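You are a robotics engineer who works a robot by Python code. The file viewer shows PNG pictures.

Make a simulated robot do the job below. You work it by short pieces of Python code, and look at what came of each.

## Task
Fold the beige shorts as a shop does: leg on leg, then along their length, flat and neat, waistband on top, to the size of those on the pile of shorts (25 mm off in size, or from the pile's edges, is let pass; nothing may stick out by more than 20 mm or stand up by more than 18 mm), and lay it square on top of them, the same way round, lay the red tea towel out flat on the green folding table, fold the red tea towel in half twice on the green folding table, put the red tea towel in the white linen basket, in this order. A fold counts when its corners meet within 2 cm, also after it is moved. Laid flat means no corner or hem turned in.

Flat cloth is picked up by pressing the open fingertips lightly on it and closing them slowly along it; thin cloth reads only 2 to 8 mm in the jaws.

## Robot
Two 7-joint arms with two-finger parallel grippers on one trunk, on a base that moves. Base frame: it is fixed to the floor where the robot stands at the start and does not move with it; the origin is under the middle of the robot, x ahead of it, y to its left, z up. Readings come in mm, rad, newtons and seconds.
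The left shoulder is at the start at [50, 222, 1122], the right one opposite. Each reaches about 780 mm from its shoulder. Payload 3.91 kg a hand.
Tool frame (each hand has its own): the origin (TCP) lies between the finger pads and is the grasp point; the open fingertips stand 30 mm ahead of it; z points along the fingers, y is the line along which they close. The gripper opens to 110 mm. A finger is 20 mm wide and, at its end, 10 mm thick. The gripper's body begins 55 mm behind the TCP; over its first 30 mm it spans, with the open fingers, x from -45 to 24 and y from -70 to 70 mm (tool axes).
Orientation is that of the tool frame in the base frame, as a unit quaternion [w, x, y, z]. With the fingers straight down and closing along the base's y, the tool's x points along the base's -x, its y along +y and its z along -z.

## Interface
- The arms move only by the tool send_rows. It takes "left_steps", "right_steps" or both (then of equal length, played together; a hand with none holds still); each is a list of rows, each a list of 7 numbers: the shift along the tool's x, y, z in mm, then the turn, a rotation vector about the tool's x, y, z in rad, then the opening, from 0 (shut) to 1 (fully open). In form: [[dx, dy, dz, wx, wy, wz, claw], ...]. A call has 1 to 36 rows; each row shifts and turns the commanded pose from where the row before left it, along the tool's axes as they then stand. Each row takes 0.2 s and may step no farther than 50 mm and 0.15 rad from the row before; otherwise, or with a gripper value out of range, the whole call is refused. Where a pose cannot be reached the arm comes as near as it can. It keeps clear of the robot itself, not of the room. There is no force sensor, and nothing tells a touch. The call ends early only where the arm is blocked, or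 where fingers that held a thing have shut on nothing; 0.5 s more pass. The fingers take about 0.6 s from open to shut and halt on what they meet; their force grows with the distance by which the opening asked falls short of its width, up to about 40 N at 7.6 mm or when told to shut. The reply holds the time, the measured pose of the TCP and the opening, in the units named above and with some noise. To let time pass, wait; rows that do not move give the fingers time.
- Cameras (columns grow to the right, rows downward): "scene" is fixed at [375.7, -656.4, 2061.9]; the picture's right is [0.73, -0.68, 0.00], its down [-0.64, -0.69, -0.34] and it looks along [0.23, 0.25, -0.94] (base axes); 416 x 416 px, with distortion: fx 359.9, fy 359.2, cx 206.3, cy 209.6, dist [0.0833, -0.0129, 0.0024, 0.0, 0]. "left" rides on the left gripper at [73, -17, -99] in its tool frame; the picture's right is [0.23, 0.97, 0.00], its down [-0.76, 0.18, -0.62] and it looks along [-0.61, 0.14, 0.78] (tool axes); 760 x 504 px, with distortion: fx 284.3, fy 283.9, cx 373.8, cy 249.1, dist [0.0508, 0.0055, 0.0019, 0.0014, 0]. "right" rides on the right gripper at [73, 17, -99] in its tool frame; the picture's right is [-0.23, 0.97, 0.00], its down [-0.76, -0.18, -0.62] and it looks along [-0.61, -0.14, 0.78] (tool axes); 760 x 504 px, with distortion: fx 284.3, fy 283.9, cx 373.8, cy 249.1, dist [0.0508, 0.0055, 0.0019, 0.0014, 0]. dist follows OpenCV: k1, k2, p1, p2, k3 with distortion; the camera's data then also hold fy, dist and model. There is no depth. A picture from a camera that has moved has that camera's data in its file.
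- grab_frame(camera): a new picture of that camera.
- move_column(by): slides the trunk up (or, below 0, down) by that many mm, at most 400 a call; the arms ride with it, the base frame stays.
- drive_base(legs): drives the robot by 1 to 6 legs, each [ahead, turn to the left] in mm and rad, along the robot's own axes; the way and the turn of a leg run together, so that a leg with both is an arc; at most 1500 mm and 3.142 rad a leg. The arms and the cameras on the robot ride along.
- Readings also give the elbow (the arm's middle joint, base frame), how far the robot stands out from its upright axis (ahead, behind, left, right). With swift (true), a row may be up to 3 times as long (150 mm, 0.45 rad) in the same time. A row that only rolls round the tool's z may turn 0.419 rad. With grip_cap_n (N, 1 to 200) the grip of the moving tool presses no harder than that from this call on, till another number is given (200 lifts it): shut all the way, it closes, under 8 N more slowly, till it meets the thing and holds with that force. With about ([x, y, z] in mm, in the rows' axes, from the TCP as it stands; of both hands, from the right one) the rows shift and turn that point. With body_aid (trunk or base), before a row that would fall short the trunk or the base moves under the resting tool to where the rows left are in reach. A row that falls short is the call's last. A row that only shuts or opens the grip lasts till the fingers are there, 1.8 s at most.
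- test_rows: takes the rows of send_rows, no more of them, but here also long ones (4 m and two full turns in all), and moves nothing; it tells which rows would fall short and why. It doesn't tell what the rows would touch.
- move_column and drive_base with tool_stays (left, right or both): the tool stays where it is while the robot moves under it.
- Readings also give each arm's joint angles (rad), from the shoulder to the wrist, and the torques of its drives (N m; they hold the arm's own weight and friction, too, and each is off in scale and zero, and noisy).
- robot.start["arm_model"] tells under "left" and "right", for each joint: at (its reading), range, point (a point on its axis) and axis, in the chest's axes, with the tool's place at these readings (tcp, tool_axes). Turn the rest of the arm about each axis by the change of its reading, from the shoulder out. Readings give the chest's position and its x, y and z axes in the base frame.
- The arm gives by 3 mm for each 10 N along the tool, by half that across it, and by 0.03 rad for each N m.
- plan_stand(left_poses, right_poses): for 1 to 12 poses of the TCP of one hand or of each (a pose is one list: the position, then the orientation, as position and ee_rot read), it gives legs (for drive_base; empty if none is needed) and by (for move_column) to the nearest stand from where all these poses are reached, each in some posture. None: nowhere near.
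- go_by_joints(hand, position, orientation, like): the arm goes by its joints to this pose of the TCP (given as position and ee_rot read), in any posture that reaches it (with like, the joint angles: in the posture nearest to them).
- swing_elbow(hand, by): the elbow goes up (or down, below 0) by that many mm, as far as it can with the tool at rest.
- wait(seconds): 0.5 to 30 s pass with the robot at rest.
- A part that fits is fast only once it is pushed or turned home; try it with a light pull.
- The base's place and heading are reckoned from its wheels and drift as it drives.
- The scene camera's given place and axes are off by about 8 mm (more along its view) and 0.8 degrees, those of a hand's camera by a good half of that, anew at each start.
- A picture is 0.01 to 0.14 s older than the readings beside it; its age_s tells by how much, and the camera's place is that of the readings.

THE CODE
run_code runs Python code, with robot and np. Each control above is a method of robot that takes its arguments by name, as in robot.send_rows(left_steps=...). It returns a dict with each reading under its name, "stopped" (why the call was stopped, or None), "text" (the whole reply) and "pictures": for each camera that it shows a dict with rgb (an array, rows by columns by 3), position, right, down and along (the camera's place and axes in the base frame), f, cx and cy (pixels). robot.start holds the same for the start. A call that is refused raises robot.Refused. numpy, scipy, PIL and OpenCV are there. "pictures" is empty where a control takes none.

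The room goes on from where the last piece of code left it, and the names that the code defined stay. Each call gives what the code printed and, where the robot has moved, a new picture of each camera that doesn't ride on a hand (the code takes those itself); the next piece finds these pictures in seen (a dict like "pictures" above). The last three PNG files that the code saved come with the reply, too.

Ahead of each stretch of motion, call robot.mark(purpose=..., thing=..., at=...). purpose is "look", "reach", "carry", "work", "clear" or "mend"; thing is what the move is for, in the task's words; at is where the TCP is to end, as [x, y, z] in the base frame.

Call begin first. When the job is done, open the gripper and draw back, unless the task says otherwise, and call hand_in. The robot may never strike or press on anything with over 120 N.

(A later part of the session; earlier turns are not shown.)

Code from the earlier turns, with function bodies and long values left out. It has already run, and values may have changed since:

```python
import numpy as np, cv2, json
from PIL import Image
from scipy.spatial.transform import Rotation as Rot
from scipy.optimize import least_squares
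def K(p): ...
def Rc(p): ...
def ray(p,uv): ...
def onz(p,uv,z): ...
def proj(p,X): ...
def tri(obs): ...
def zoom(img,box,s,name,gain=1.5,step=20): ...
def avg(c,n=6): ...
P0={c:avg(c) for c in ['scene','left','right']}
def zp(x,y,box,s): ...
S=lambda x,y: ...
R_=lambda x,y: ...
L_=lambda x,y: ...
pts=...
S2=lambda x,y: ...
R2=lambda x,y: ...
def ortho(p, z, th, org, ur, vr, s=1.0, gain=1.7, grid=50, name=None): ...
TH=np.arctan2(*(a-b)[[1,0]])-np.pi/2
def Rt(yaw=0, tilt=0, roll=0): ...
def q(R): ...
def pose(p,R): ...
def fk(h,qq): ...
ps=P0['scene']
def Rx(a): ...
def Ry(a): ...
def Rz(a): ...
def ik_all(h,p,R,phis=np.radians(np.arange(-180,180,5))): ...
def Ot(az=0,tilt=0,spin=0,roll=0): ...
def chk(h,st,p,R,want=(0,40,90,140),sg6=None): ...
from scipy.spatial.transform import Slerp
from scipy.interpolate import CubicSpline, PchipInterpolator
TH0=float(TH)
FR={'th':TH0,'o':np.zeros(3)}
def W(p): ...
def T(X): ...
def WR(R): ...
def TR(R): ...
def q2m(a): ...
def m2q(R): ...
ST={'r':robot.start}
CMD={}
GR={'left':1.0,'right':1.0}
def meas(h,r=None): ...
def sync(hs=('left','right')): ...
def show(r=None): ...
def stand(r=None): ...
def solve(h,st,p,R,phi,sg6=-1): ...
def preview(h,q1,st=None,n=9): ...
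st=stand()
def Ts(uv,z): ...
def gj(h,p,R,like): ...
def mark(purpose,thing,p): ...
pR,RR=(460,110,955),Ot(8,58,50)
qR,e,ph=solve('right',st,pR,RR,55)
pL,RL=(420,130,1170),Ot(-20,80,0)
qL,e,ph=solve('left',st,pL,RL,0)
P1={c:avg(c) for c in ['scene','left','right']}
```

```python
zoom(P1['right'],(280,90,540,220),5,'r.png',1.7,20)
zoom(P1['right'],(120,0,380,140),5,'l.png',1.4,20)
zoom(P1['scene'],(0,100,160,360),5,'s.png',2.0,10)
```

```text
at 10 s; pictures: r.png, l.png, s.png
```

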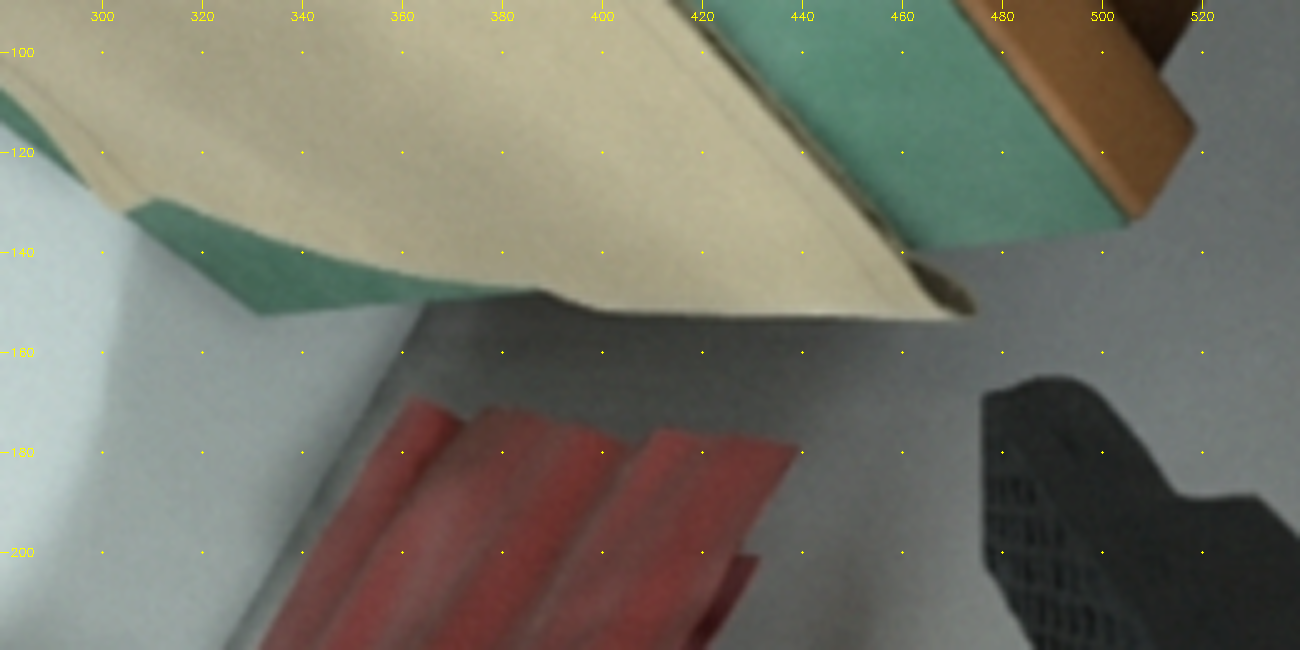

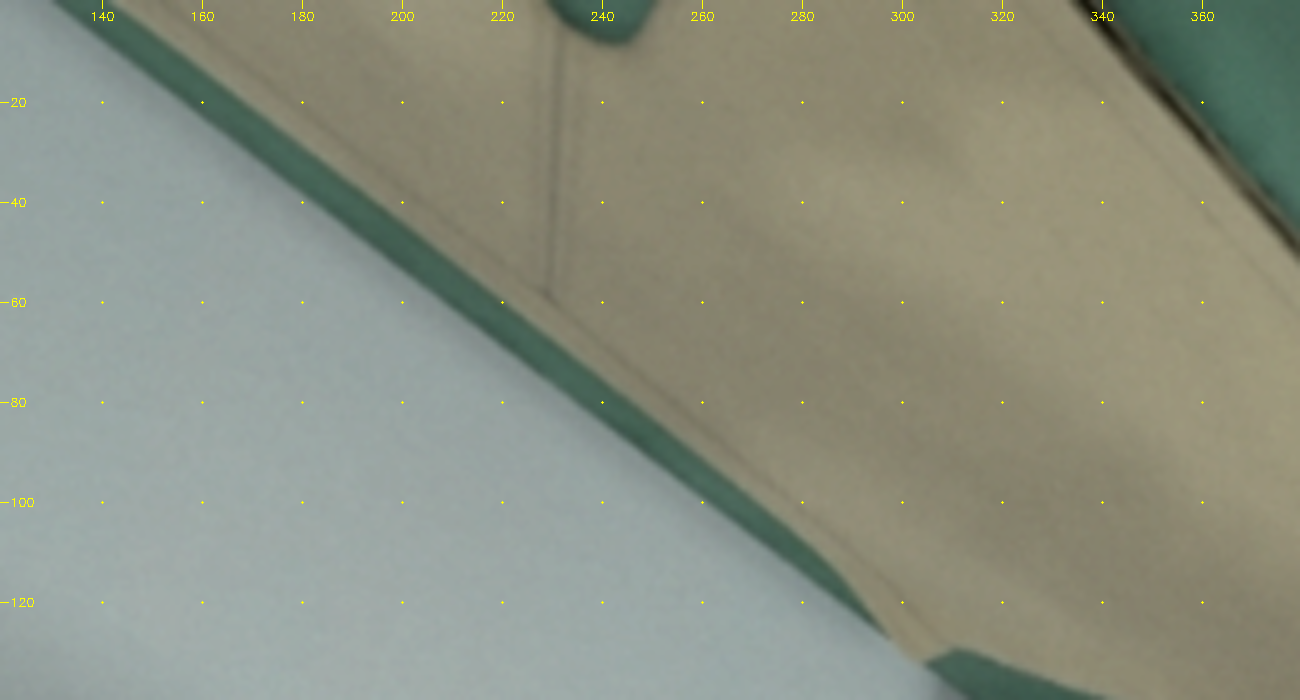

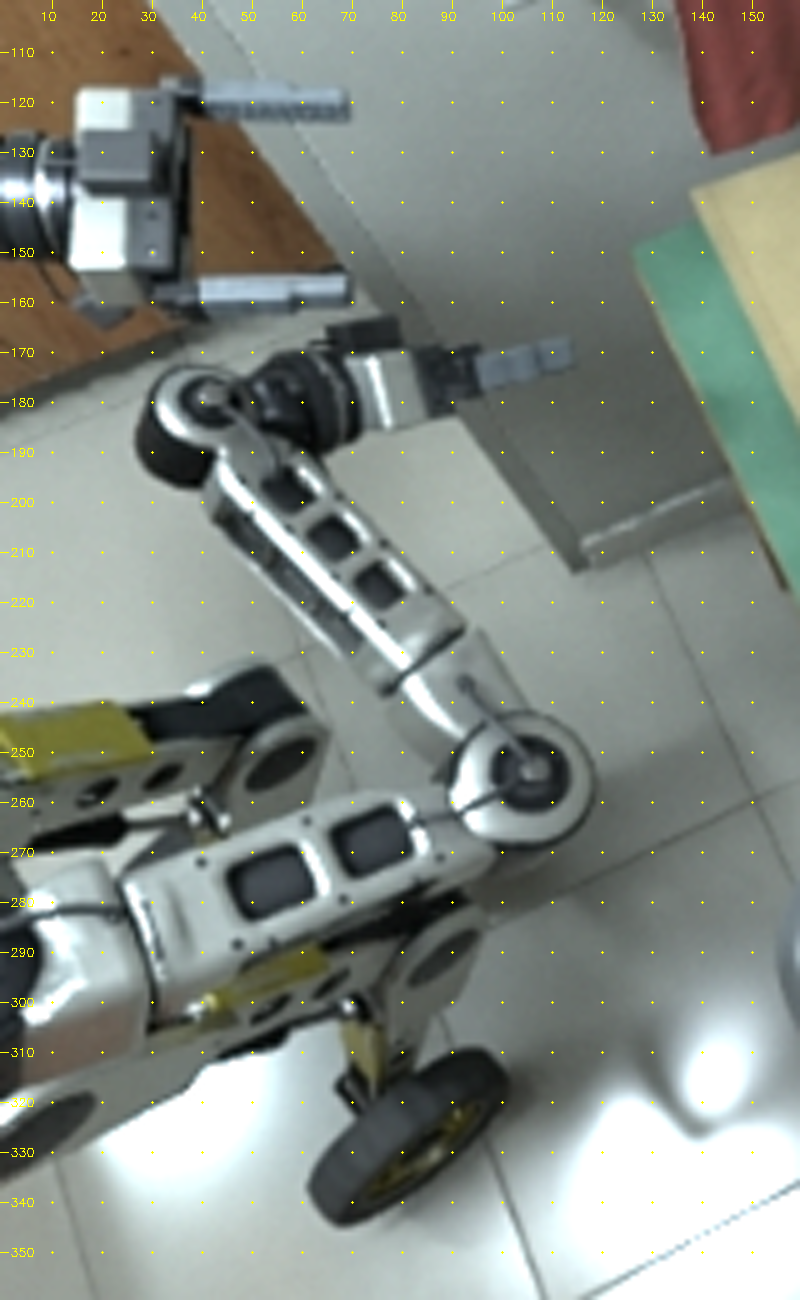

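```python
MOUNT={}
for h in ['left','right']:
    p=P0[h]; tp,tR=meas(h,robot.start); 
    # average over both sets
    L=[]
    for pp,rr in [(P0[h],robot.start),(P1[h],ST['r'])]:
        tp,tR=meas(h,rr); L.append((tR.T@(pp['position']-tp),Rc(pp)@tR))
    print(h,[l[0] for l in L]); MOUNT[h]=(np.array([73,-17 if h=='left' else 17,-99.]),Rot.from_matrix([l[1] for l in L]).mean().as_matrix())
def toolcam(h):
    p=dict(P0[h]); p['position']=MOUNT[h][0]; p['right'],p['down'],p['along']=MOUNT[h][1]; return p
for h in MOUNT: print(h,proj(toolcam(h),[[10,55,30],[-10,55,30],[10,-55,30],[-10,-55,30]]))
a=[]
for h,bx in [('left',(200,140,260,210)),('left',(450,195,510,265)),('right',(240,195,300,265)),('right',(455,150,515,220))]:
    zoom(P1[h],bx,7,'t.png',2.2,10); a.append(np.array(Image.open('t.png')))
Image.fromarray(np.hstack(a)).save('t.png')
for z in [350,400,450,500]: print(z,onz(ps,(53,232),z).round(),onz(ps,(96,282),z).round(),onz(ps,(56,251),z).round(),onz(ps,(88,291),z).round())
```

```text
left [array([ 73.835, -17.452, -97.4  ]), array([ 74.711, -17.864, -98.427])]
right [array([ 72.937,  16.854, -98.346]), array([ 73.557,  17.067, -98.387])]
left [[481.452 211.04 ]
 [465.037 240.907]
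 [264.035 164.858]
 [264.563 201.886]]
right [[484.268 165.197]
 [483.73  202.285]
 [266.887 211.713]
 [283.164 241.485]]
350 [170. 221. 350.] [ 175. -116.  350.] [126. 132. 350.] [ 124. -124.  350.]
400 [176. 195. 400.] [ 181. -132.  400.] [134. 109. 400.] [ 132. -140.  400.]
450 [182. 170. 450.] [ 187. -148.  450.] [141.  86. 450.] [ 139. -155.  450.]
500 [188. 144. 500.] [ 193. -164.  500.] [148.  63. 500.] [ 146. -171.  500.]
at 10 s; pictures: t.png
```

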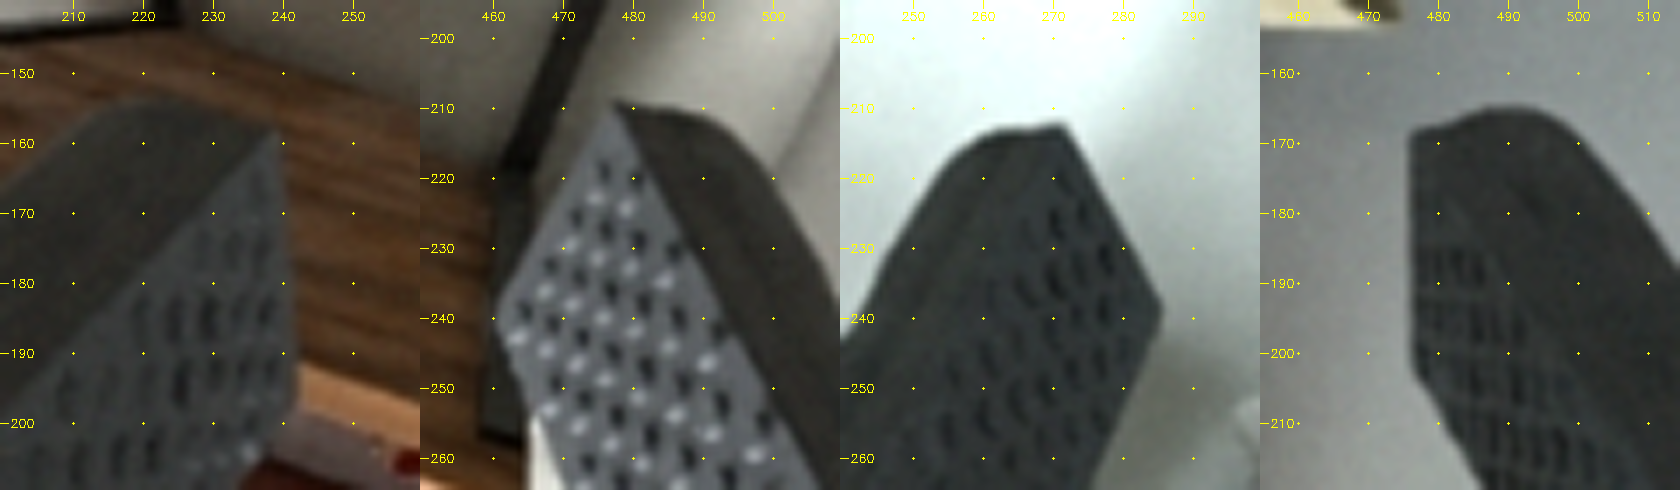

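```python
TIP={'left':[((1,1),(477.3,209)),((-1,1),(460.3,238.3)),((1,-1),(238.8,158.3)),((-1,-1),(242.3,198.5))],
     'right':[((1,1),(475.8,168.3)),((-1,1),(476.2,202)),((1,-1),(271.7,212)),((-1,-1),(285.7,239))]}
def corr(p,d):
    o=dict(p); R=Rc(p); o['position']=np.array(p['position'])+R.T@d[:3]; R2=Rot.from_rotvec(d[3:]).as_matrix()@R
    o['right'],o['down'],o['along']=R2; return o
OBS=[]  # (name, camera name, picture, uv, stand index, sigma)
def camname(p): 
    for PP in ALLP:
        for k,v in PP.items():
            if v is p: return k
ALLP=[P0,P1]
def add(name,p,uv,si=0,sg=0.7): OBS.append((name,camname(p),p,np.array(uv,float),si,sg))
for k,v in pts.items():
    if k.startswith('pile') or k in('railN','towTopN'): sg=2.0
    else: sg=0.7
    for p,uv in v: add(k,p,uv,0,sg)
Ra=lambda x,y:zp(x,y,(280,90),5); Rb=lambda x,y:zp(x,y,(120,0),5)
add('tabNL',P1['right'],Ra(1134,224)); add('hemLo',P1['right'],Ra(974,319)); add('wL',P1['right'],Ra(122,215),0,1.2)
add('tabFL',P1['right'],Ra(262,317)); add('tabFL',P0['scene'],zp(603,50,(110,80),4))
add('towBotN',P1['right'],Ra(800,447)); add('towBotF',P1['right'],Ra(412,397)); add('towBotF',P0['scene'],zp(812,648,(70,0),6),0,1.0)
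add('towBackN',P1['right'],Ra(760,557)); add('towBackN',P0['left'],zp(1052,706,(0,0),3),0,1.5)
add('wC',P1['right'],Rb(549,296)); add('wC',P0['scene'],zp(621,324,(110,80),4))
add('crotch',P1['right'],Rb(558,28),0,2.0)
add('towTopF',P1['right'],(303,268),0,1.5); add('towTopF',P0['scene'],zp(836,328,(70,0),6),0,1.0); add('towTopF',P1['left'],(543,110),0,2)
add('towTopN',P1['left'],(619,109),0,3); add('railN',P1['left'],(719,82),0,4)
add('railF',P1['left'],(535,108),0,2); add('railF',P1['right'],(298,253),0,2); add('railF',P0['scene'],zp(985,287,(70,0),6),0,1)
add('wallEnd',P0['left'],(410,69),0,1);add('wallEnd',P0['right'],(515,31),0,1);add('wallEnd',P1['scene'],(114.5,213.5),0,1)
FIX={}
# fingertip centres in the scene picture
tp,tR=meas('left'); FIX['lt+']=tp+tR@[0,60,30]; FIX['lt-']=tp+tR@[0,-60,30]
add('lt+',P1['scene'],(69.8,120),0,1.0); add('lt-',P1['scene'],(69.5,156.7),0,1.0)
tp,tR=meas('right',robot.start); FIX['rt-']=tp+tR@[0,-62,30]; add('rt-',P0['scene'],(117.3,236.8),0,1.0)
PLANE={'tabNL':0,'tabFL':0,'hemLi':3,'hemRi':3,'crotch':3,'wC':5}; ZABS={'wallEnd':0}
NST=1; STP=[]
def drift(d,X):  # odometry frame -> true frame
    return Rz(d[2])@X+np.array([d[0],d[1],0])
def dcam(p,d):
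    o=dict(p); o['position']=drift(d,np.array(p['position'])); o['right'],o['down'],o['along']=Rc(p)@Rz(d[2]).T; return o
def BA(verbose=True):
    global CAL,LM,ZT,DR
    names=sorted({o[0] for o in OBS}-set(FIX))
    x0=np.concatenate([np.zeros(18),[795,9.5],np.zeros(3*(NST-1))]+[tri([(o[2],o[3]) for o in OBS if o[0]==n])[0] for n in names])
    def un(x):
        C={c:x[6*i:6*i+6] for i,c in enumerate(['scene','left','right'])}
        D=[np.zeros(3)]+[x[20+3*i:23+3*i] for i in range(NST-1)]; k=17+3*NST
        L={n:x[k+3*i:k+3+3*i] for i,n in enumerate(names)}; L.update(FIX); return C,D,L
    def f(x,det=False):
        C,D,L=un(x); r=[]; dd=[]; cache={}
        for n,c,p,uv,si,sg in OBS:
            if id(p) not in cache:
                pc=corr(p,C[c]); cache[id(p)]=pc if c=='scene' else dcam(pc,D[si])
            e=proj(cache[id(p)],L[n])[0]-uv; r+=list(e/sg); dd.append((n,c,si,e.round(1)))
        for h in TIP:
            pc=corr(toolcam(h),C[h])
            for (sx,sy),uv in TIP[h]: e=proj(pc,[sx*x[19],sy*55,30])[0]-uv; r+=list(e/1.0); dd.append(('tip',h,0,e.round(1)))
        r+=list(C['scene']/[6,6,12,.01,.01,.01])
        for h in TIP: r+=list(C[h]/[3.5,3.5,8,.006,.006,.006])
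        for d in D[1:]: r+=list(d/[20,20,.04])
        for n,dz in PLANE.items(): r.append((L[n][2]-x[18]-dz)/1.2)
        for n,z in ZABS.items(): r.append((L[n][2]-z)/3)
        r.append((x[19]-9.5)/1)
        return dd if det else np.array(r)
    s=least_squares(f,x0,x_scale='jac',loss='soft_l1',f_scale=1.5); CAL,DR,LM=un(s.x); ZT=s.x[18]
    if verbose:
        print(CAL,DR,'ZT',ZT,'pad',s.x[19],'cost',s.cost)
        print([d for d in f(s.x,True) if abs(d[3]).max()>1.5])
        for n in names: print(n,(Rz(-TH0)@LM[n]).round(1))
BA()
```

```text
{'scene': array([-1.759,  4.791, -1.346,  0.001, -0.008, -0.006]), 'left': array([ 6.71 , -1.415, 10.776,  0.01 ,  0.004,  0.002]), 'right': array([ 1.227,  1.855, -8.626, -0.004,  0.002,  0.001])} [array([0., 0., 0.])] ZT 779.1592612325966 pad 9.588924107745187 cost 20.254795678104607
[('towTopN', 'left', 0, array([-2.4,  0.9])), ('crotch', 'right', 0, array([ 0.1, -1.9])), ('towTopF', 'left', 0, array([1.7, 1.1])), ('towTopN', 'left', 0, array([1.9, 1. ])), ('railN', 'left', 0, array([-0.4,  1.6])), ('railF', 'right', 0, array([-1.7,  1.5]))]
boardFL [ 882.3 -324.3  786.3]
boardFR [ 880.1 -650.   785.5]
boardNL [ 586.3 -318.7  782.9]
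boardNR [ 581.  -646.6  785.1]
crotch [827.4 -40.2 782.3]
hemLi [641.9  -0.  782.1]
hemLo [650.4 278.5 782.2]
hemRi [638.7 -70.  782. ]
pileFL [ 866.4 -335.5  809.3]
pileNL [ 599.7 -339.2  817.4]
pileNR [ 596.4 -610.3  810.9]
railF [1062.2  265.6 1074.4]
railN [ 575.2  277.3 1073.3]
tabFL [1205.6  245.8  779.1]
tabNL [585.3 252.7 779.8]
towBackN [689.1 285.4 855.5]
towBotF [946.7 259.5 821.3]
towBotN [675.4 268.4 829. ]
towTopF [ 969.6  267.8 1082.4]
towTopN [ 682.8  277.7 1084.1]
wC [1056.2  -46.4  783.7]
wL [1121.9  141.8  797.5]
wallEnd [387.1 351.6   0.1]
at 10 s; pictures: none, as the robot has not moved
```

```python
mark('reach','beige shorts',(420,130,1170))
ST['r']=robot.swing_elbow(hand='left',by=-255); show(); print(ST['r']['text'])
chk('right',(125,40,20,1122),(642,266,790),Ot(6,57,90),sg6='-',want=(40,70))
```

```text
t 12.7 base [-2. -0.] 16.2 chest z 1122.7
left [ 419.8  130.2 1169.9] err [-0.2  0.2 -0.1] 0.2 w 110.0 elb [206. 256. 923.] q [ 0.77 -0.09 -0.39  2.32  0.32 -1.61  0.17]
right [460.  110.7 955.3] err [0.  0.7 0.3] 0.1 w 110.0 elb [ 368. -180.  975.] q [ 1.02  0.24 -1.29  1.99  0.05 -1.88  0.51]
clock: 12.7
left_position: [439.4, 9.3, 1169.9]
left_ee_rot: [0.612, 0.238, 0.728, -0.198]
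left_grip_width: 110.0
left_joint angles: [0.77, -0.087, -0.389, 2.316, 0.316, -1.613, 0.173]
left_joint torques: [10.02, -2.78, 1.39, 2.81, -0.45, 1.45, -0.16]
left_elbow: [269.0, 189.0, 923.0]
right_position: [472.7, -20.6, 955.3]
right_ee_rot: [0.423, -0.313, 0.817, -0.235]
right_grip_width: 110.0
right_joint angles: [1.023, 0.241, -1.292, 1.991, 0.052, -1.878, 0.51]
right_joint torques: [12.04, -0.15, 4.23, 4.11, -0.91, 0.24, 0.12]
right_elbow: [304.0, -275.0, 975.0]
trunk travel left (down, up): [-364.0, 118.0]
robot x, y, heading: [-2.2, 0.5, 0.004]
stands out: [520.0, 290.0, 290.0, 340.0]
chest position: [0.0, 0.2, 1122.7]
chest axes: [[1.0, 0.0001, 0.0], [-0.0001, 1.0, -0.0001], [0.0, 0.0001, 1.0]]
right (125, 40, 20, 1122) (642, 266, 790) d=518
     -A phi [(5, 135)]
        at 40 [ 0.74 -0.12 -1.15  1.11 -0.36 -1.33 -0.15] [421. -32. 911.]
        at 70 [ 1.   -0.06 -1.57  1.11  0.02 -1.38  0.13] [469. -30. 963.]
at 13 s; pictures: scene
```

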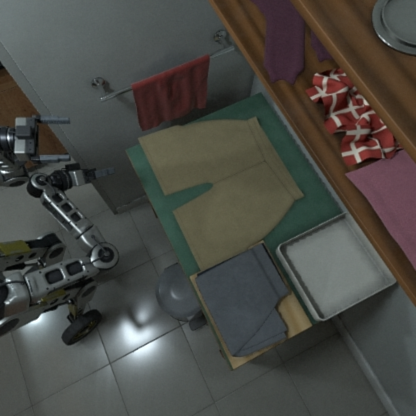

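```python
def drive(legs,**k):
    r=robot.drive_base(legs=legs,**k); ST['r']=r; sync(); show(r); return r
chk('right',(120,35,17.5,1122),(642,266,790),Ot(6,57,90),sg6='-',want=(40,70))
mark('reach','beige shorts',(578,150,955))
drive([[125,0.02]])
P2={c:avg(c) for c in ['scene','left','right']}; ALLP.append(P2)
zoom(P2['right'],(0,0,760,504),2,'r.png',1.5,40)
```

```text
right (120, 35, 17.5, 1122) (642, 266, 790) d=532
     -A phi [(10, 125)]
        at 40 [ 0.77 -0.19 -1.16  1.01 -0.36 -1.28 -0.15] [408. -28. 920.]
        at 70 [ 1.01 -0.14 -1.58  1.01  0.03 -1.32  0.11] [451. -28. 967.]
t 14.2 base [116.  30.] 17.1 chest z 1122.7
left [ 535.8  171.9 1169.9] err [0. 0. 0.] 0.0 w 110.0 elb [320. 294. 923.] q [ 0.77 -0.09 -0.39  2.32  0.32 -1.61  0.18]
right [576.4 153.1 955. ] err [0. 0. 0.] 0.0 w 110.0 elb [ 489. -139.  975.] q [ 1.02  0.24 -1.29  1.99  0.05 -1.88  0.51]
at 14 s; pictures: scene, r.png
```

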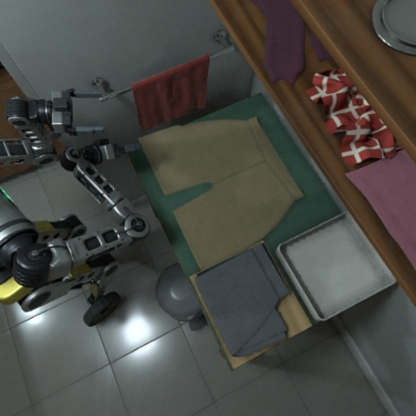

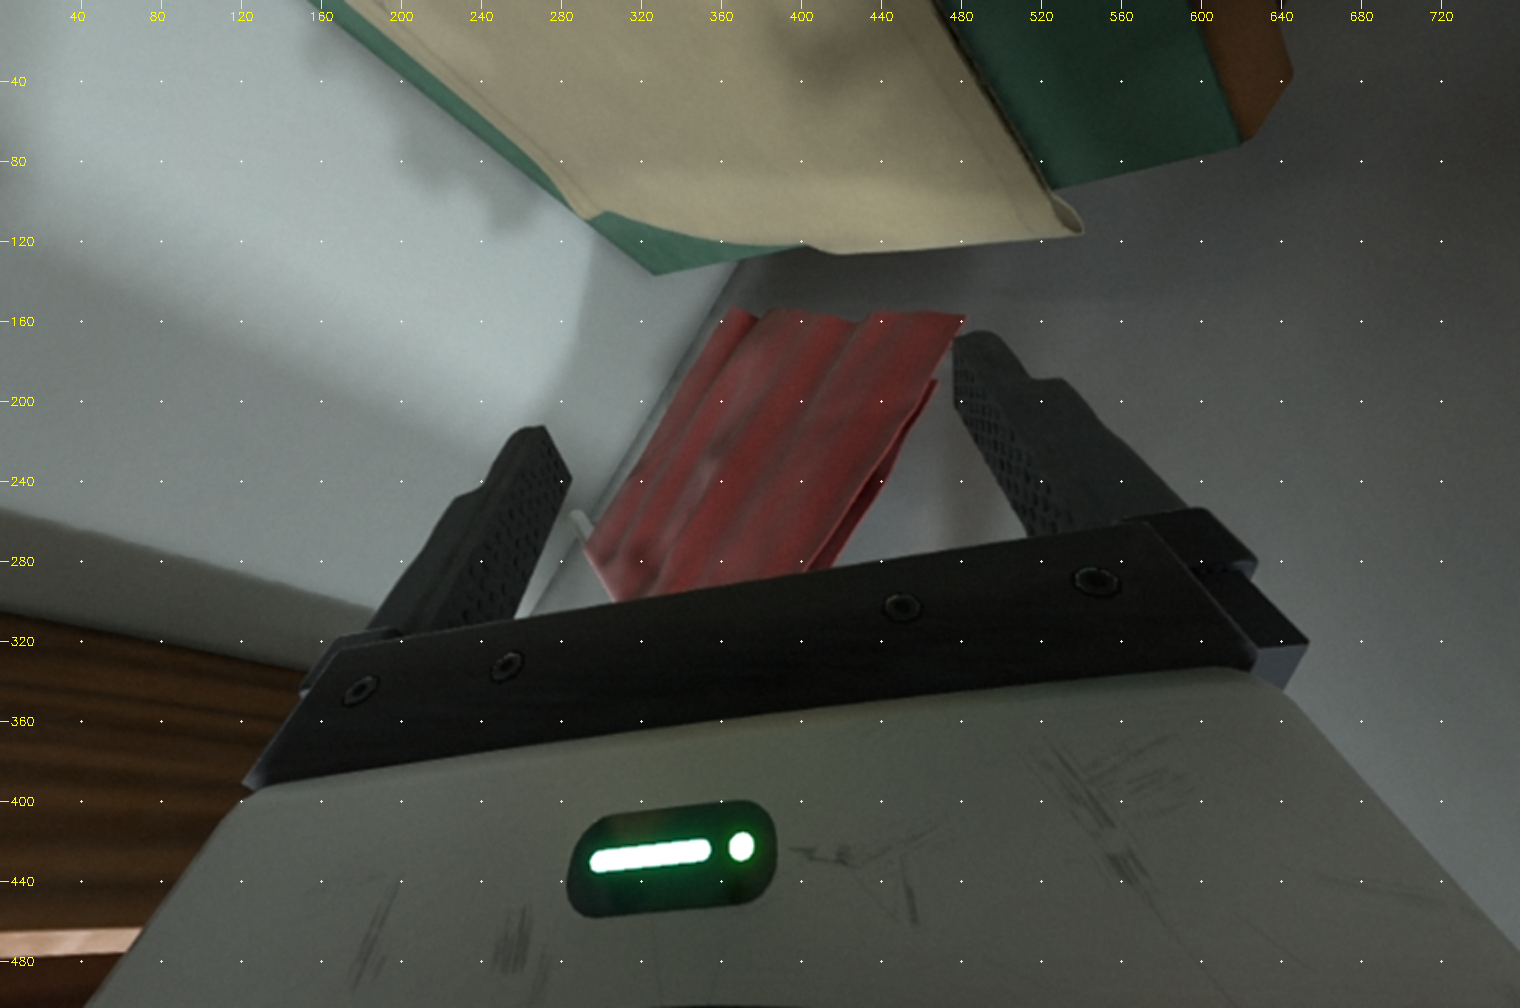

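```python
from scipy.spatial.transform import RotationSpline
def mkpath(h,wps):
    """wps: list of (p,R,g) in table frame; returns function s->(p,R,g) in base frame, s in 0..len(wps)"""
    Pp=[CMD[h][0]];Rr=[CMD[h][1]];G=[GR[h]]
    for p,R,g in wps:
        Pp.append(Pp[-1] if p is None else W(p)); Rr.append(Rr[-1] if R is None else WR(R)); G.append(G[-1] if g is None else g)
    return np.array(Pp),Rot.from_matrix(np.array(Rr)),np.array(G)
def plan(left=None,right=None,step=35,rstep=0.11,gstep=0.3,ease=True):
    H={h:mkpath(h,w) for h,w in (('left',left),('right',right)) if w}
    n=len(next(iter(H.values()))[0])
    seg=np.zeros(n-1)
    for Pp,Rr,G in H.values():
        for i in range(n-1): seg[i]=max(seg[i],np.linalg.norm(Pp[i+1]-Pp[i])/step,(Rr[i].inv()*Rr[i+1]).magnitude()/rstep,abs(G[i+1]-G[i])/gstep,0.2)
    t=np.r_[0,np.cumsum(seg)]; N=int(np.ceil(t[-1]))
    while True:
        w=np.ones(N+ (1 if ease and N>1 else 0))
        if ease and N>1: w[0]=.55;w[-1]=.45
        ts=np.clip(np.cumsum(w)/w.sum()*t[-1],0,t[-1]); out={};ok=True;poses={}
        for h,(Pp,Rr,G) in H.items():
            fp=PchipInterpolator(t,Pp) if n>2 else (lambda x,Pp=Pp:Pp[0]+np.outer(x/t[-1],Pp[1]-Pp[0]))
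            ps_=fp(ts); Rs=Slerp(t,Rr)(ts).as_matrix(); gs=np.interp(ts,t,G)
            p0,R0=CMD[h]; rows=[]
            for p,R,g in zip(ps_,Rs,gs):
                d=R0.T@(p-p0); wv=Rot.from_matrix(R0.T@R).as_rotvec()
                if np.linalg.norm(d)>49.5 or np.linalg.norm(wv)>0.148: ok=False
                rows.append([float(x) for x in (*d,*wv,np.clip(g,0,1))]); p0,R0=p,R
            out[h]=rows; poses[h]=list(zip(ps_,Rs,gs))
        if ok: return out,poses
        N+=1
def test(left=None,right=None,**k):
    out,poses=plan(left,right,**k); n=len(next(iter(out.values())))
    r=robot.test_rows(**{h+'_steps':v[:36] for h,v in out.items()}); print(n,'rows:',r['text']); return r
def go(left=None,right=None,step=35,rstep=0.11,gstep=0.3,ease=True,hold=0,quiet=False,check=True,**k):
    out,poses=plan(left,right,step,rstep,gstep,ease)
    for h in out:
        out[h]+= [[0,0,0,0,0,0,out[h][-1][6]]]*hold; poses[h]+=[poses[h][-1]]*hold
    n=len(next(iter(out.values())))
    for i in range(0,n,36):
        rows={h+'_steps':v[i:i+36] for h,v in out.items()}
        if check:
            tt=robot.test_rows(**rows)['text']
            if 'short' in tt: print('NOT SENT:',tt); raise RuntimeError('unreachable')
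        r=robot.send_rows(**rows,**k); ST['r']=r
        for h in out: 
            p,R,g=poses[h][min(i+36,n)-1]; CMD[h]=(p,R); GR[h]=float(np.clip(g,0,1))
        if r['stopped']:
            show(r); print(r['text']); sync(list(out)); raise RuntimeError('stopped')
    if not quiet: print(n,'rows'); show(r)
    return r
wp=[((585,225,890),Ot(6,59,75),0.7),((608,267,822),Ot(4,60,90),0.4)]
test(right=wp)
mark('reach','beige shorts',(608,267,822))
go(right=wp)
P3={c:avg(c) for c in ['scene','right']}; ALLP.append(P3)
zoom(P3['right'],(0,0,760,504),2,'r.png',1.7,40)
```

```text
8 rows: every row is in reach
8 rows
t 16.3 base [117.  30.] 17.1 chest z 1121.7
left [ 536.2  171.9 1170.1] err [0.4 0.  0.2] 0.0 w 110.0 elb [321. 294. 923.] q [ 0.78 -0.09 -0.39  2.31  0.32 -1.62  0.18]
right [607.9 267.5 822.3] err [-0.1  0.5  0.3] 0.2 w 44.0 elb [455. -26. 978.] q [ 1.06 -0.16 -1.64  1.16  0.05 -1.51  0.18]
at 16 s; pictures: scene, r.png
```

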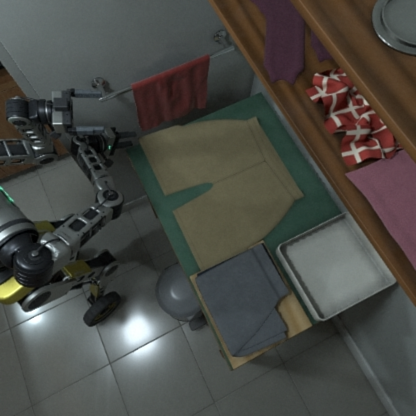

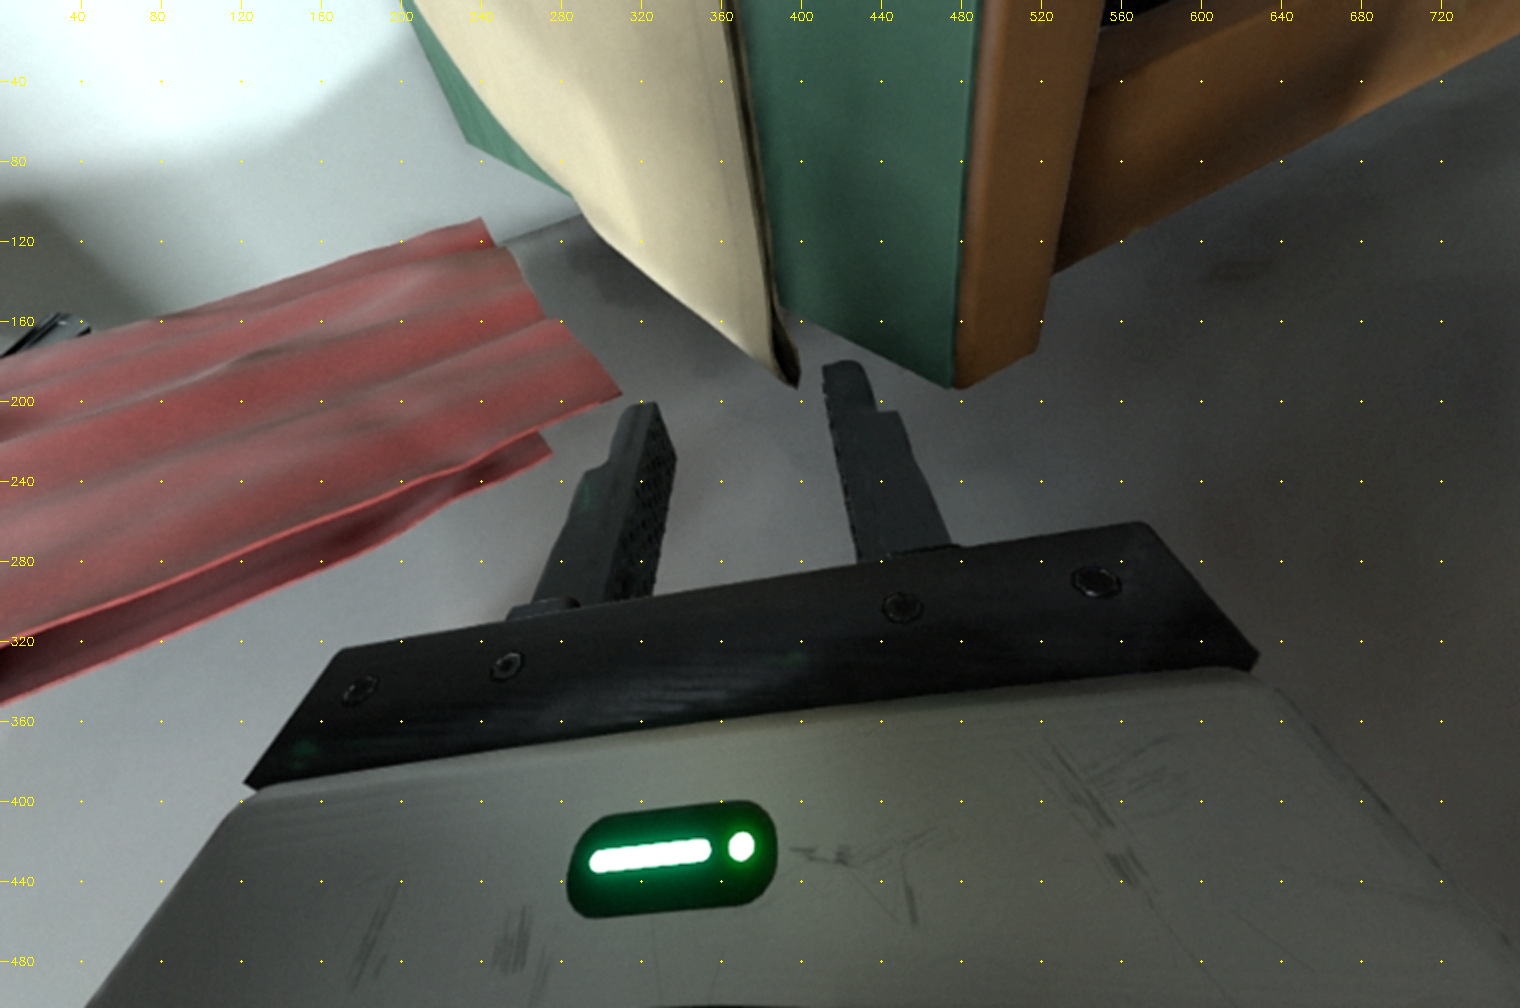

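```python
NST=2
Z2=lambda x,y:zp(x,y,(0,0),2)
p=P2['right']
for n,xy,sg in [('tabNL',(1241,143),.7),('hemLo',(1084,233),.7),('tabFL',(655,276),.7),('wL',(587,219),1.2),('towBotN',(966,315),.7),('towBackN',(937,380),.7),('towBotF',(731,308),1),('railF',(574,513),1.5)]: add(n,p,Z2(*xy),1,sg)
p=P3['right']
for n,xy,sg in [('tabNL',(952,389),1.0),('hemLo',(798,388),.7),('tabFL',(467,143),.7),('towBotN',(623,394),.7),('towBackN',(553,453),.7),('towBotF',(482,217),1)]: add(n,p,Z2(*xy),1,sg)
add('hemTab',P3['right'],Z2(783,309),1,1.2); add('hemTab',P2['right'],Z2(1055,189),1,1.2); add('hemTab',P1['right'],Ra(922,250),0,1.2); PLANE['hemTab']=0
BA()
def setframe(si):
    d=DR[si]; FR['th']=TH0-d[2]; FR['o']=-(Rz(-d[2])@np.array([d[0],d[1],0]))
setframe(1); show()
def cam(p,c):
    """corrected camera, expressed in the table frame"""
    pc=corr(p,CAL[c]); o=dict(pc)
    if c=='scene': o['position']=Rz(-TH0)@pc['position']; M=Rz(-TH0)
    else: o['position']=T(pc['position']); M=Rz(-FR['th'])
    o['right'],o['down'],o['along']=Rc(pc)@M.T; return o
c=cam(P3['right'],'right'); print(onz(c,Z2(783,309),ZT),onz(c,Z2(952,389),ZT),onz(c,Z2(979,0),ZT))
```

```text
{'scene': array([-1.802,  6.924, -4.36 , -0.001, -0.009, -0.007]), 'left': array([ 6.387, -1.751, 10.618,  0.013,  0.002,  0.001]), 'right': array([ 1.103,  1.618, -8.842, -0.002,  0.001, -0.002])} [array([0., 0., 0.]), array([-0.175,  0.484,  0.   ])] ZT 777.6311541952764 pad 9.607183626596926 cost 28.7611241724655
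[('railN', 'right', 0, array([-0.8, -1.6])), ('towTopN', 'left', 0, array([-2.3,  1.2])), ('hemLo', 'right', 0, array([ 1.6, -0.9])), ('crotch', 'right', 0, array([ 0.4, -1.6])), ('towTopN', 'left', 0, array([2. , 1.2])), ('railN', 'left', 0, array([-0.2,  2.2])), ('railF', 'left', 0, array([ 2.3, -2.3]))]
boardFL [ 885.5 -324.4  782.9]
boardFR [ 882.1 -651.7  782.4]
boardNL [ 588.  -318.6  779.5]
boardNR [ 581.6 -647.9  781.6]
crotch [829.7 -39.5 780.8]
hemLi [643.5   1.3 780.6]
hemLo [652.4 282.2 778.9]
hemRi [640.3 -68.8 780.4]
hemTab [653.3 255.5 778.1]
pileFL [ 869.5 -335.7  805.9]
pileNL [ 600.9 -339.2  814.7]
pileNR [ 597.2 -611.5  807.6]
railF [1067.6  268.7 1072. ]
railN [ 576.2  278.5 1073.4]
tabFL [1210.2  248.   777.5]
tabNL [588.1 255.6 778. ]
towBackN [690.5 287.  855.4]
towBotF [950.8 262.1 819.6]
towBotN [678.  271.1 827.8]
towTopF [ 972.4  269.3 1083. ]
towTopN [ 684.3  279.  1084.4]
wC [1059.6  -45.8  782.1]
wL [1126.8  143.5  794.9]
wallEnd [389.1 355.2  -0.1]
t 16.3 base [116.  31.] 17.1 chest z 1121.7
left [ 535.8  172.6 1170.1] err [0.4 0.  0.2] 0.0 w 110.0 elb [321. 295. 923.] q [ 0.78 -0.09 -0.39  2.31  0.32 -1.62  0.18]
right [607.5 268.2 822.3] err [-0.1  0.5  0.3] 0.2 w 44.0 elb [454. -25. 978.] q [ 1.06 -0.16 -1.64  1.16  0.05 -1.51  0.18]
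[655.435 256.46  777.631] [588.415 256.147 777.631] [587.818 193.606 777.631]
at 16 s; pictures: none, as the robot has not moved
```

```python
Rg=Ot(0,61,90)
mark('reach','beige shorts',(647,270,785))
go(right=[((623,270,799),Rg,0.36),((647,270,785),Rg,0.36)],step=16)
p=avg('right',3); zoom(p,(200,80,560,340),4,'r.png',1.7,20)
```

```text
5 rows
t 17.8 base [116.  31.] 17.1 chest z 1121.7
left [ 535.7  172.6 1170.1] err [ 0.3 -0.   0.2] 0.0 w 110.0 elb [321. 295. 923.] q [ 0.78 -0.09 -0.39  2.32  0.32 -1.62  0.18]
right [647.3 270.  785.1] err [0.3 0.  0.1] 0.1 w 41.0 elb [430.   2. 972.] q [ 1.02 -0.27 -1.64  0.78  0.01 -1.32  0.21]
at 18 s; pictures: scene, r.png
```

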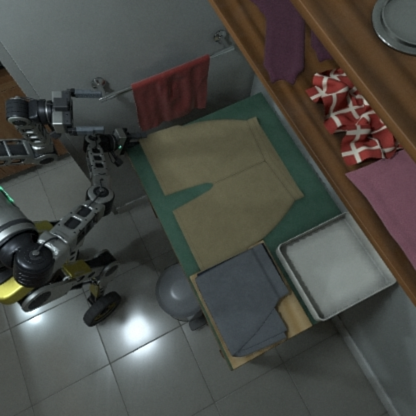

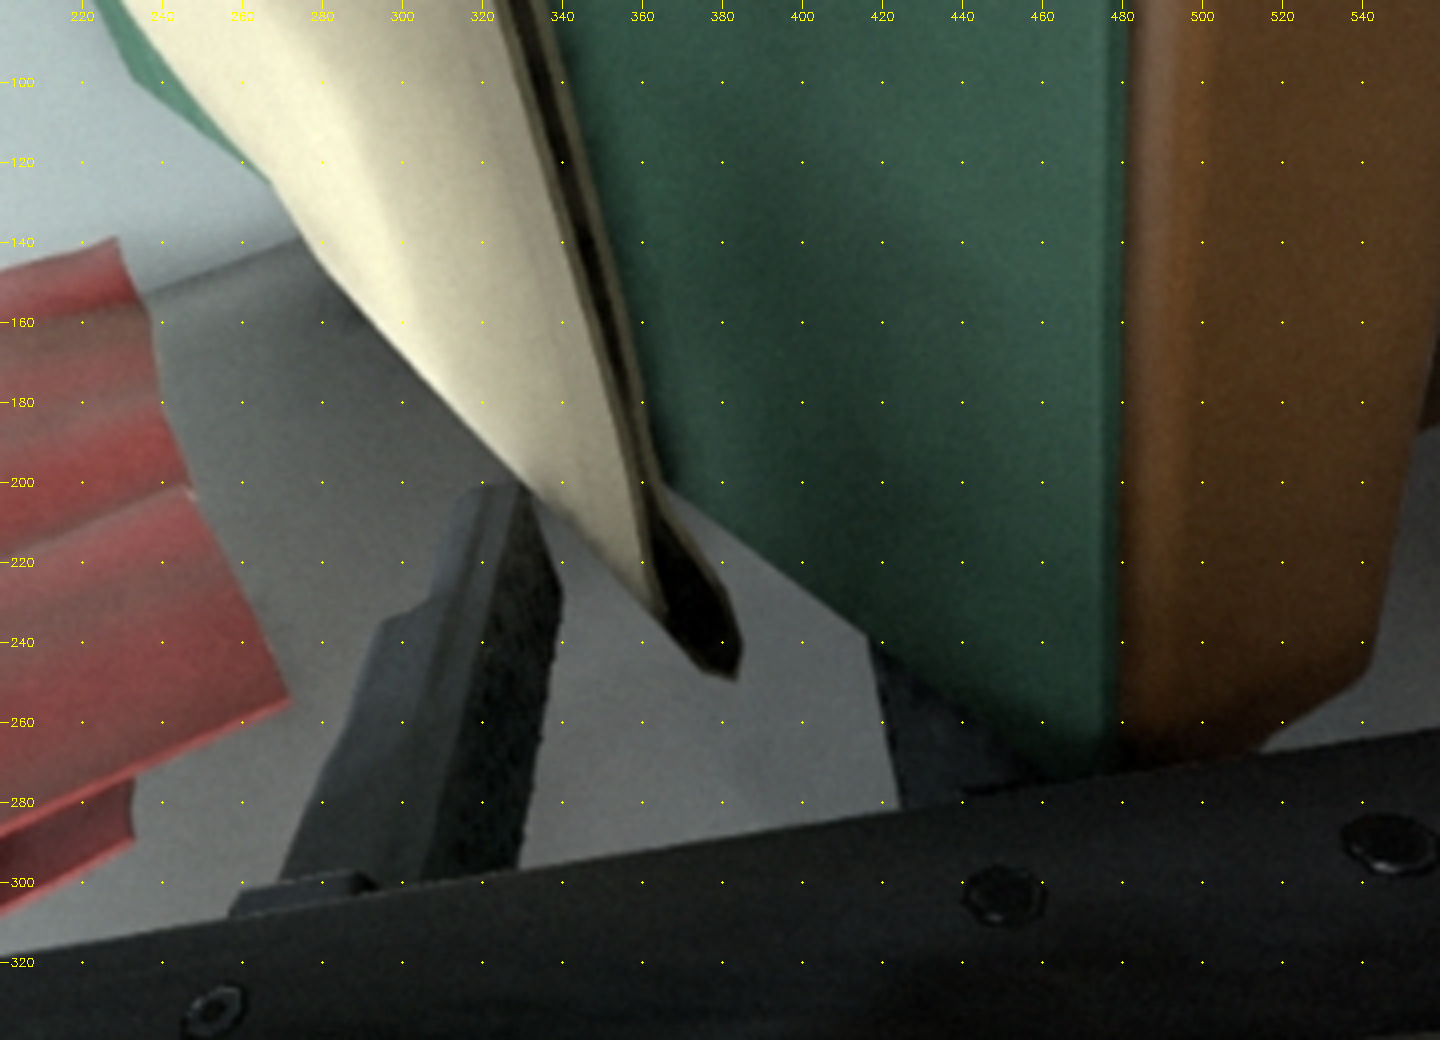

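```python
mark('work','beige shorts',(652,200,850))
go(right=[((650,270,795),Rg,0.0)],gstep=0.1,ease=False,hold=2)
p=avg('right',2); zoom(p,(200,80,560,340),3,'r.png',1.7,20)
go(right=[((652,255,820),Ot(0,60,90,15),0),((655,200,865),Ot(0,58,90,40),0)],step=22)
p=avg('right',2); zoom(p,(0,0,760,504),1.5,'l.png',1.7,40)
zoom(avg('scene'),(90,60,410,380),3,'s.png',1.7)
```

```text
6 rows
t 19.0 base [116.  31.] 17.1 chest z 1121.7
left [ 535.8  172.6 1170. ] err [0.4 0.  0.1] 0.0 w 110.0 elb [321. 295. 923.] q [ 0.78 -0.09 -0.39  2.32  0.32 -1.62  0.18]
right [650.2 270.1 794.9] err [ 0.2  0.1 -0.1] 0.1 w 2.9 elb [435.  -0. 976.] q [ 1.03 -0.26 -1.63  0.82  0.02 -1.34  0.2 ]
8 rows
t 21.1 base [116.  31.] 17.1 chest z 1123.3
left [ 535.8  172.7 1170. ] err [0.4 0.1 0.1] 0.0 w 110.0 elb [320. 295. 924.] q [ 0.77 -0.09 -0.39  2.32  0.32 -1.61  0.18]
right [654.9 199.7 865.7] err [-0.1 -0.3  0.7] 0.3 w 2.9 elb [ 483. -153.  963.] q [ 0.98  0.28 -1.44  1.61 -0.13 -1.23  0.65]
at 21 s; pictures: scene, r.png, l.png, s.png
```

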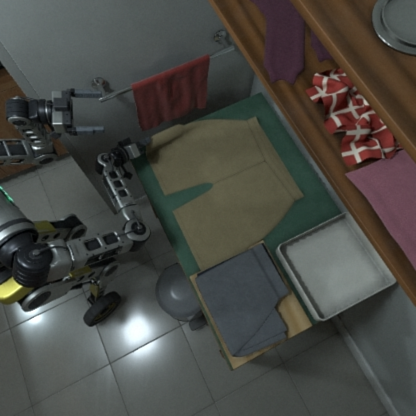

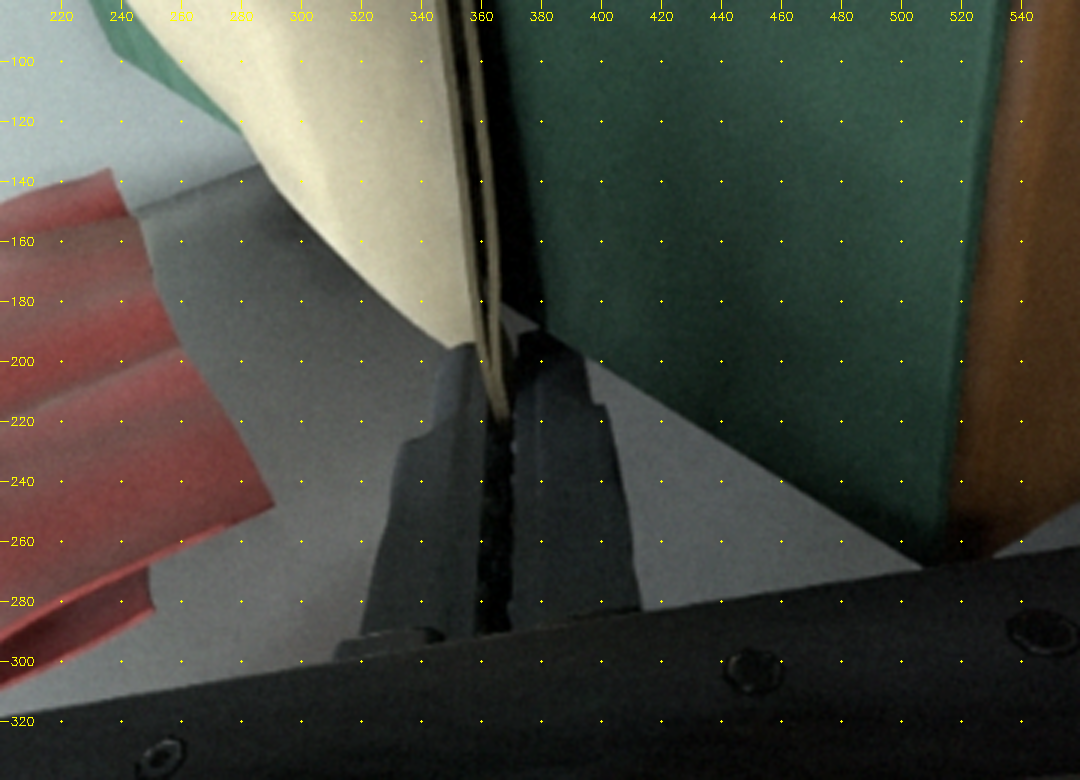

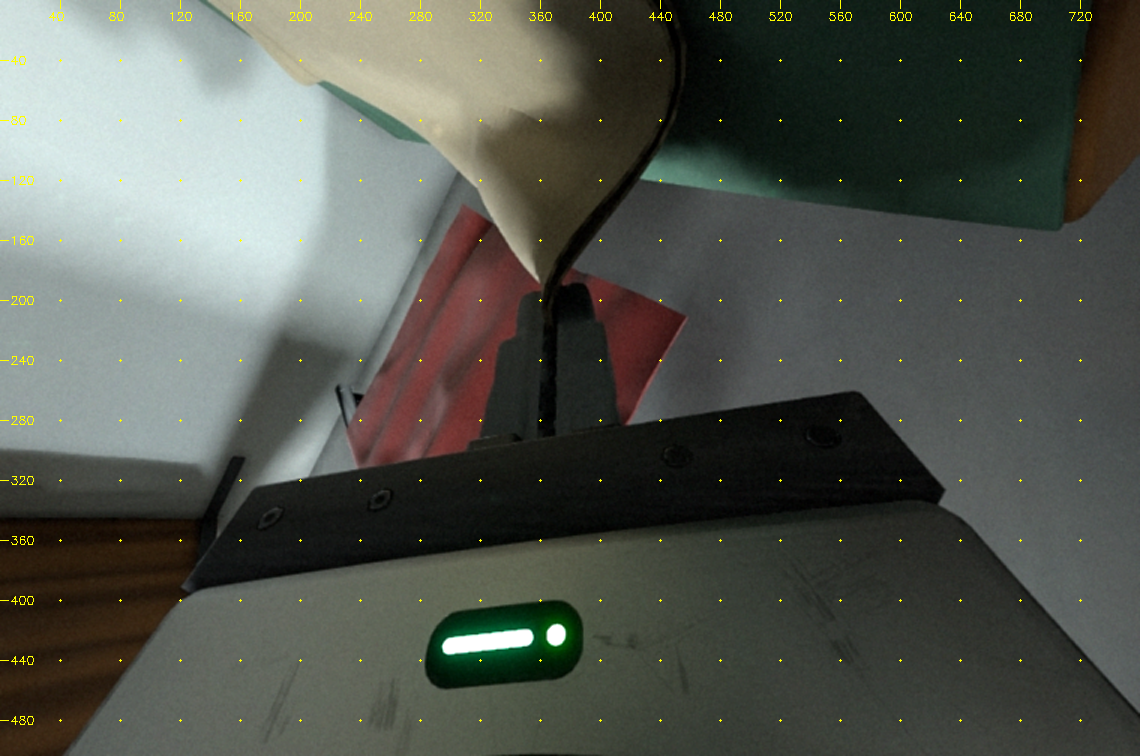

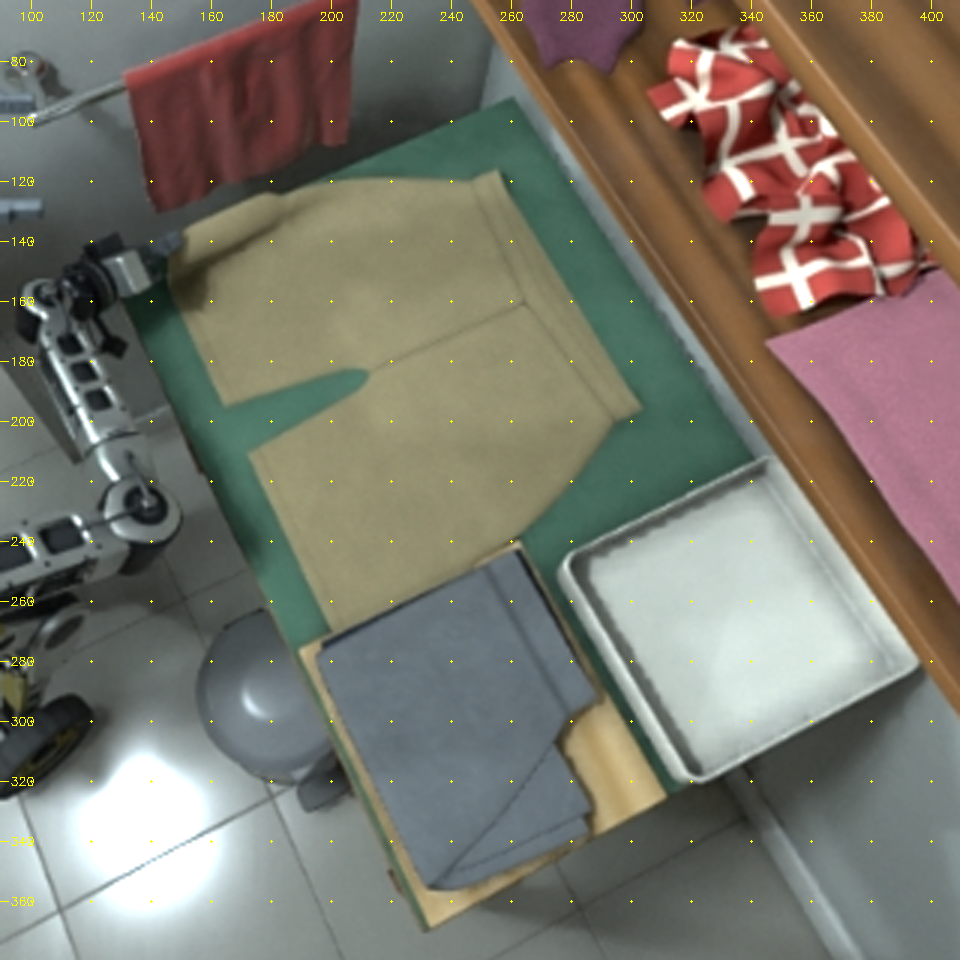

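```python
mark('work','beige shorts',(690,10,940))
go(right=[((668,110,915),Ot(18,62,30),0),((690,10,940),Ot(15,55,-10),0)],step=28)
p=avg('right',2); zoom(p,(0,0,760,504),1.5,'l.png',1.7,40)
zoom(avg('scene'),(90,60,410,380),3,'s.png',1.7)
```

```text
12 rows
t 24.2 base [116.  31.] 17.1 chest z 1122.1
left [ 535.8  172.6 1170.1] err [0.4 0.  0.2] 0.0 w 110.0 elb [321. 295. 923.] q [ 0.77 -0.09 -0.39  2.32  0.32 -1.61  0.18]
right [690.3   9.7 940.2] err [ 0.3 -0.3  0.2] 0.2 w 2.9 elb [ 454. -296.  976.] q [ 0.82  0.76 -0.92  2.03  0.3  -1.35  1.21]
at 24 s; pictures: scene, l.png, s.png
```

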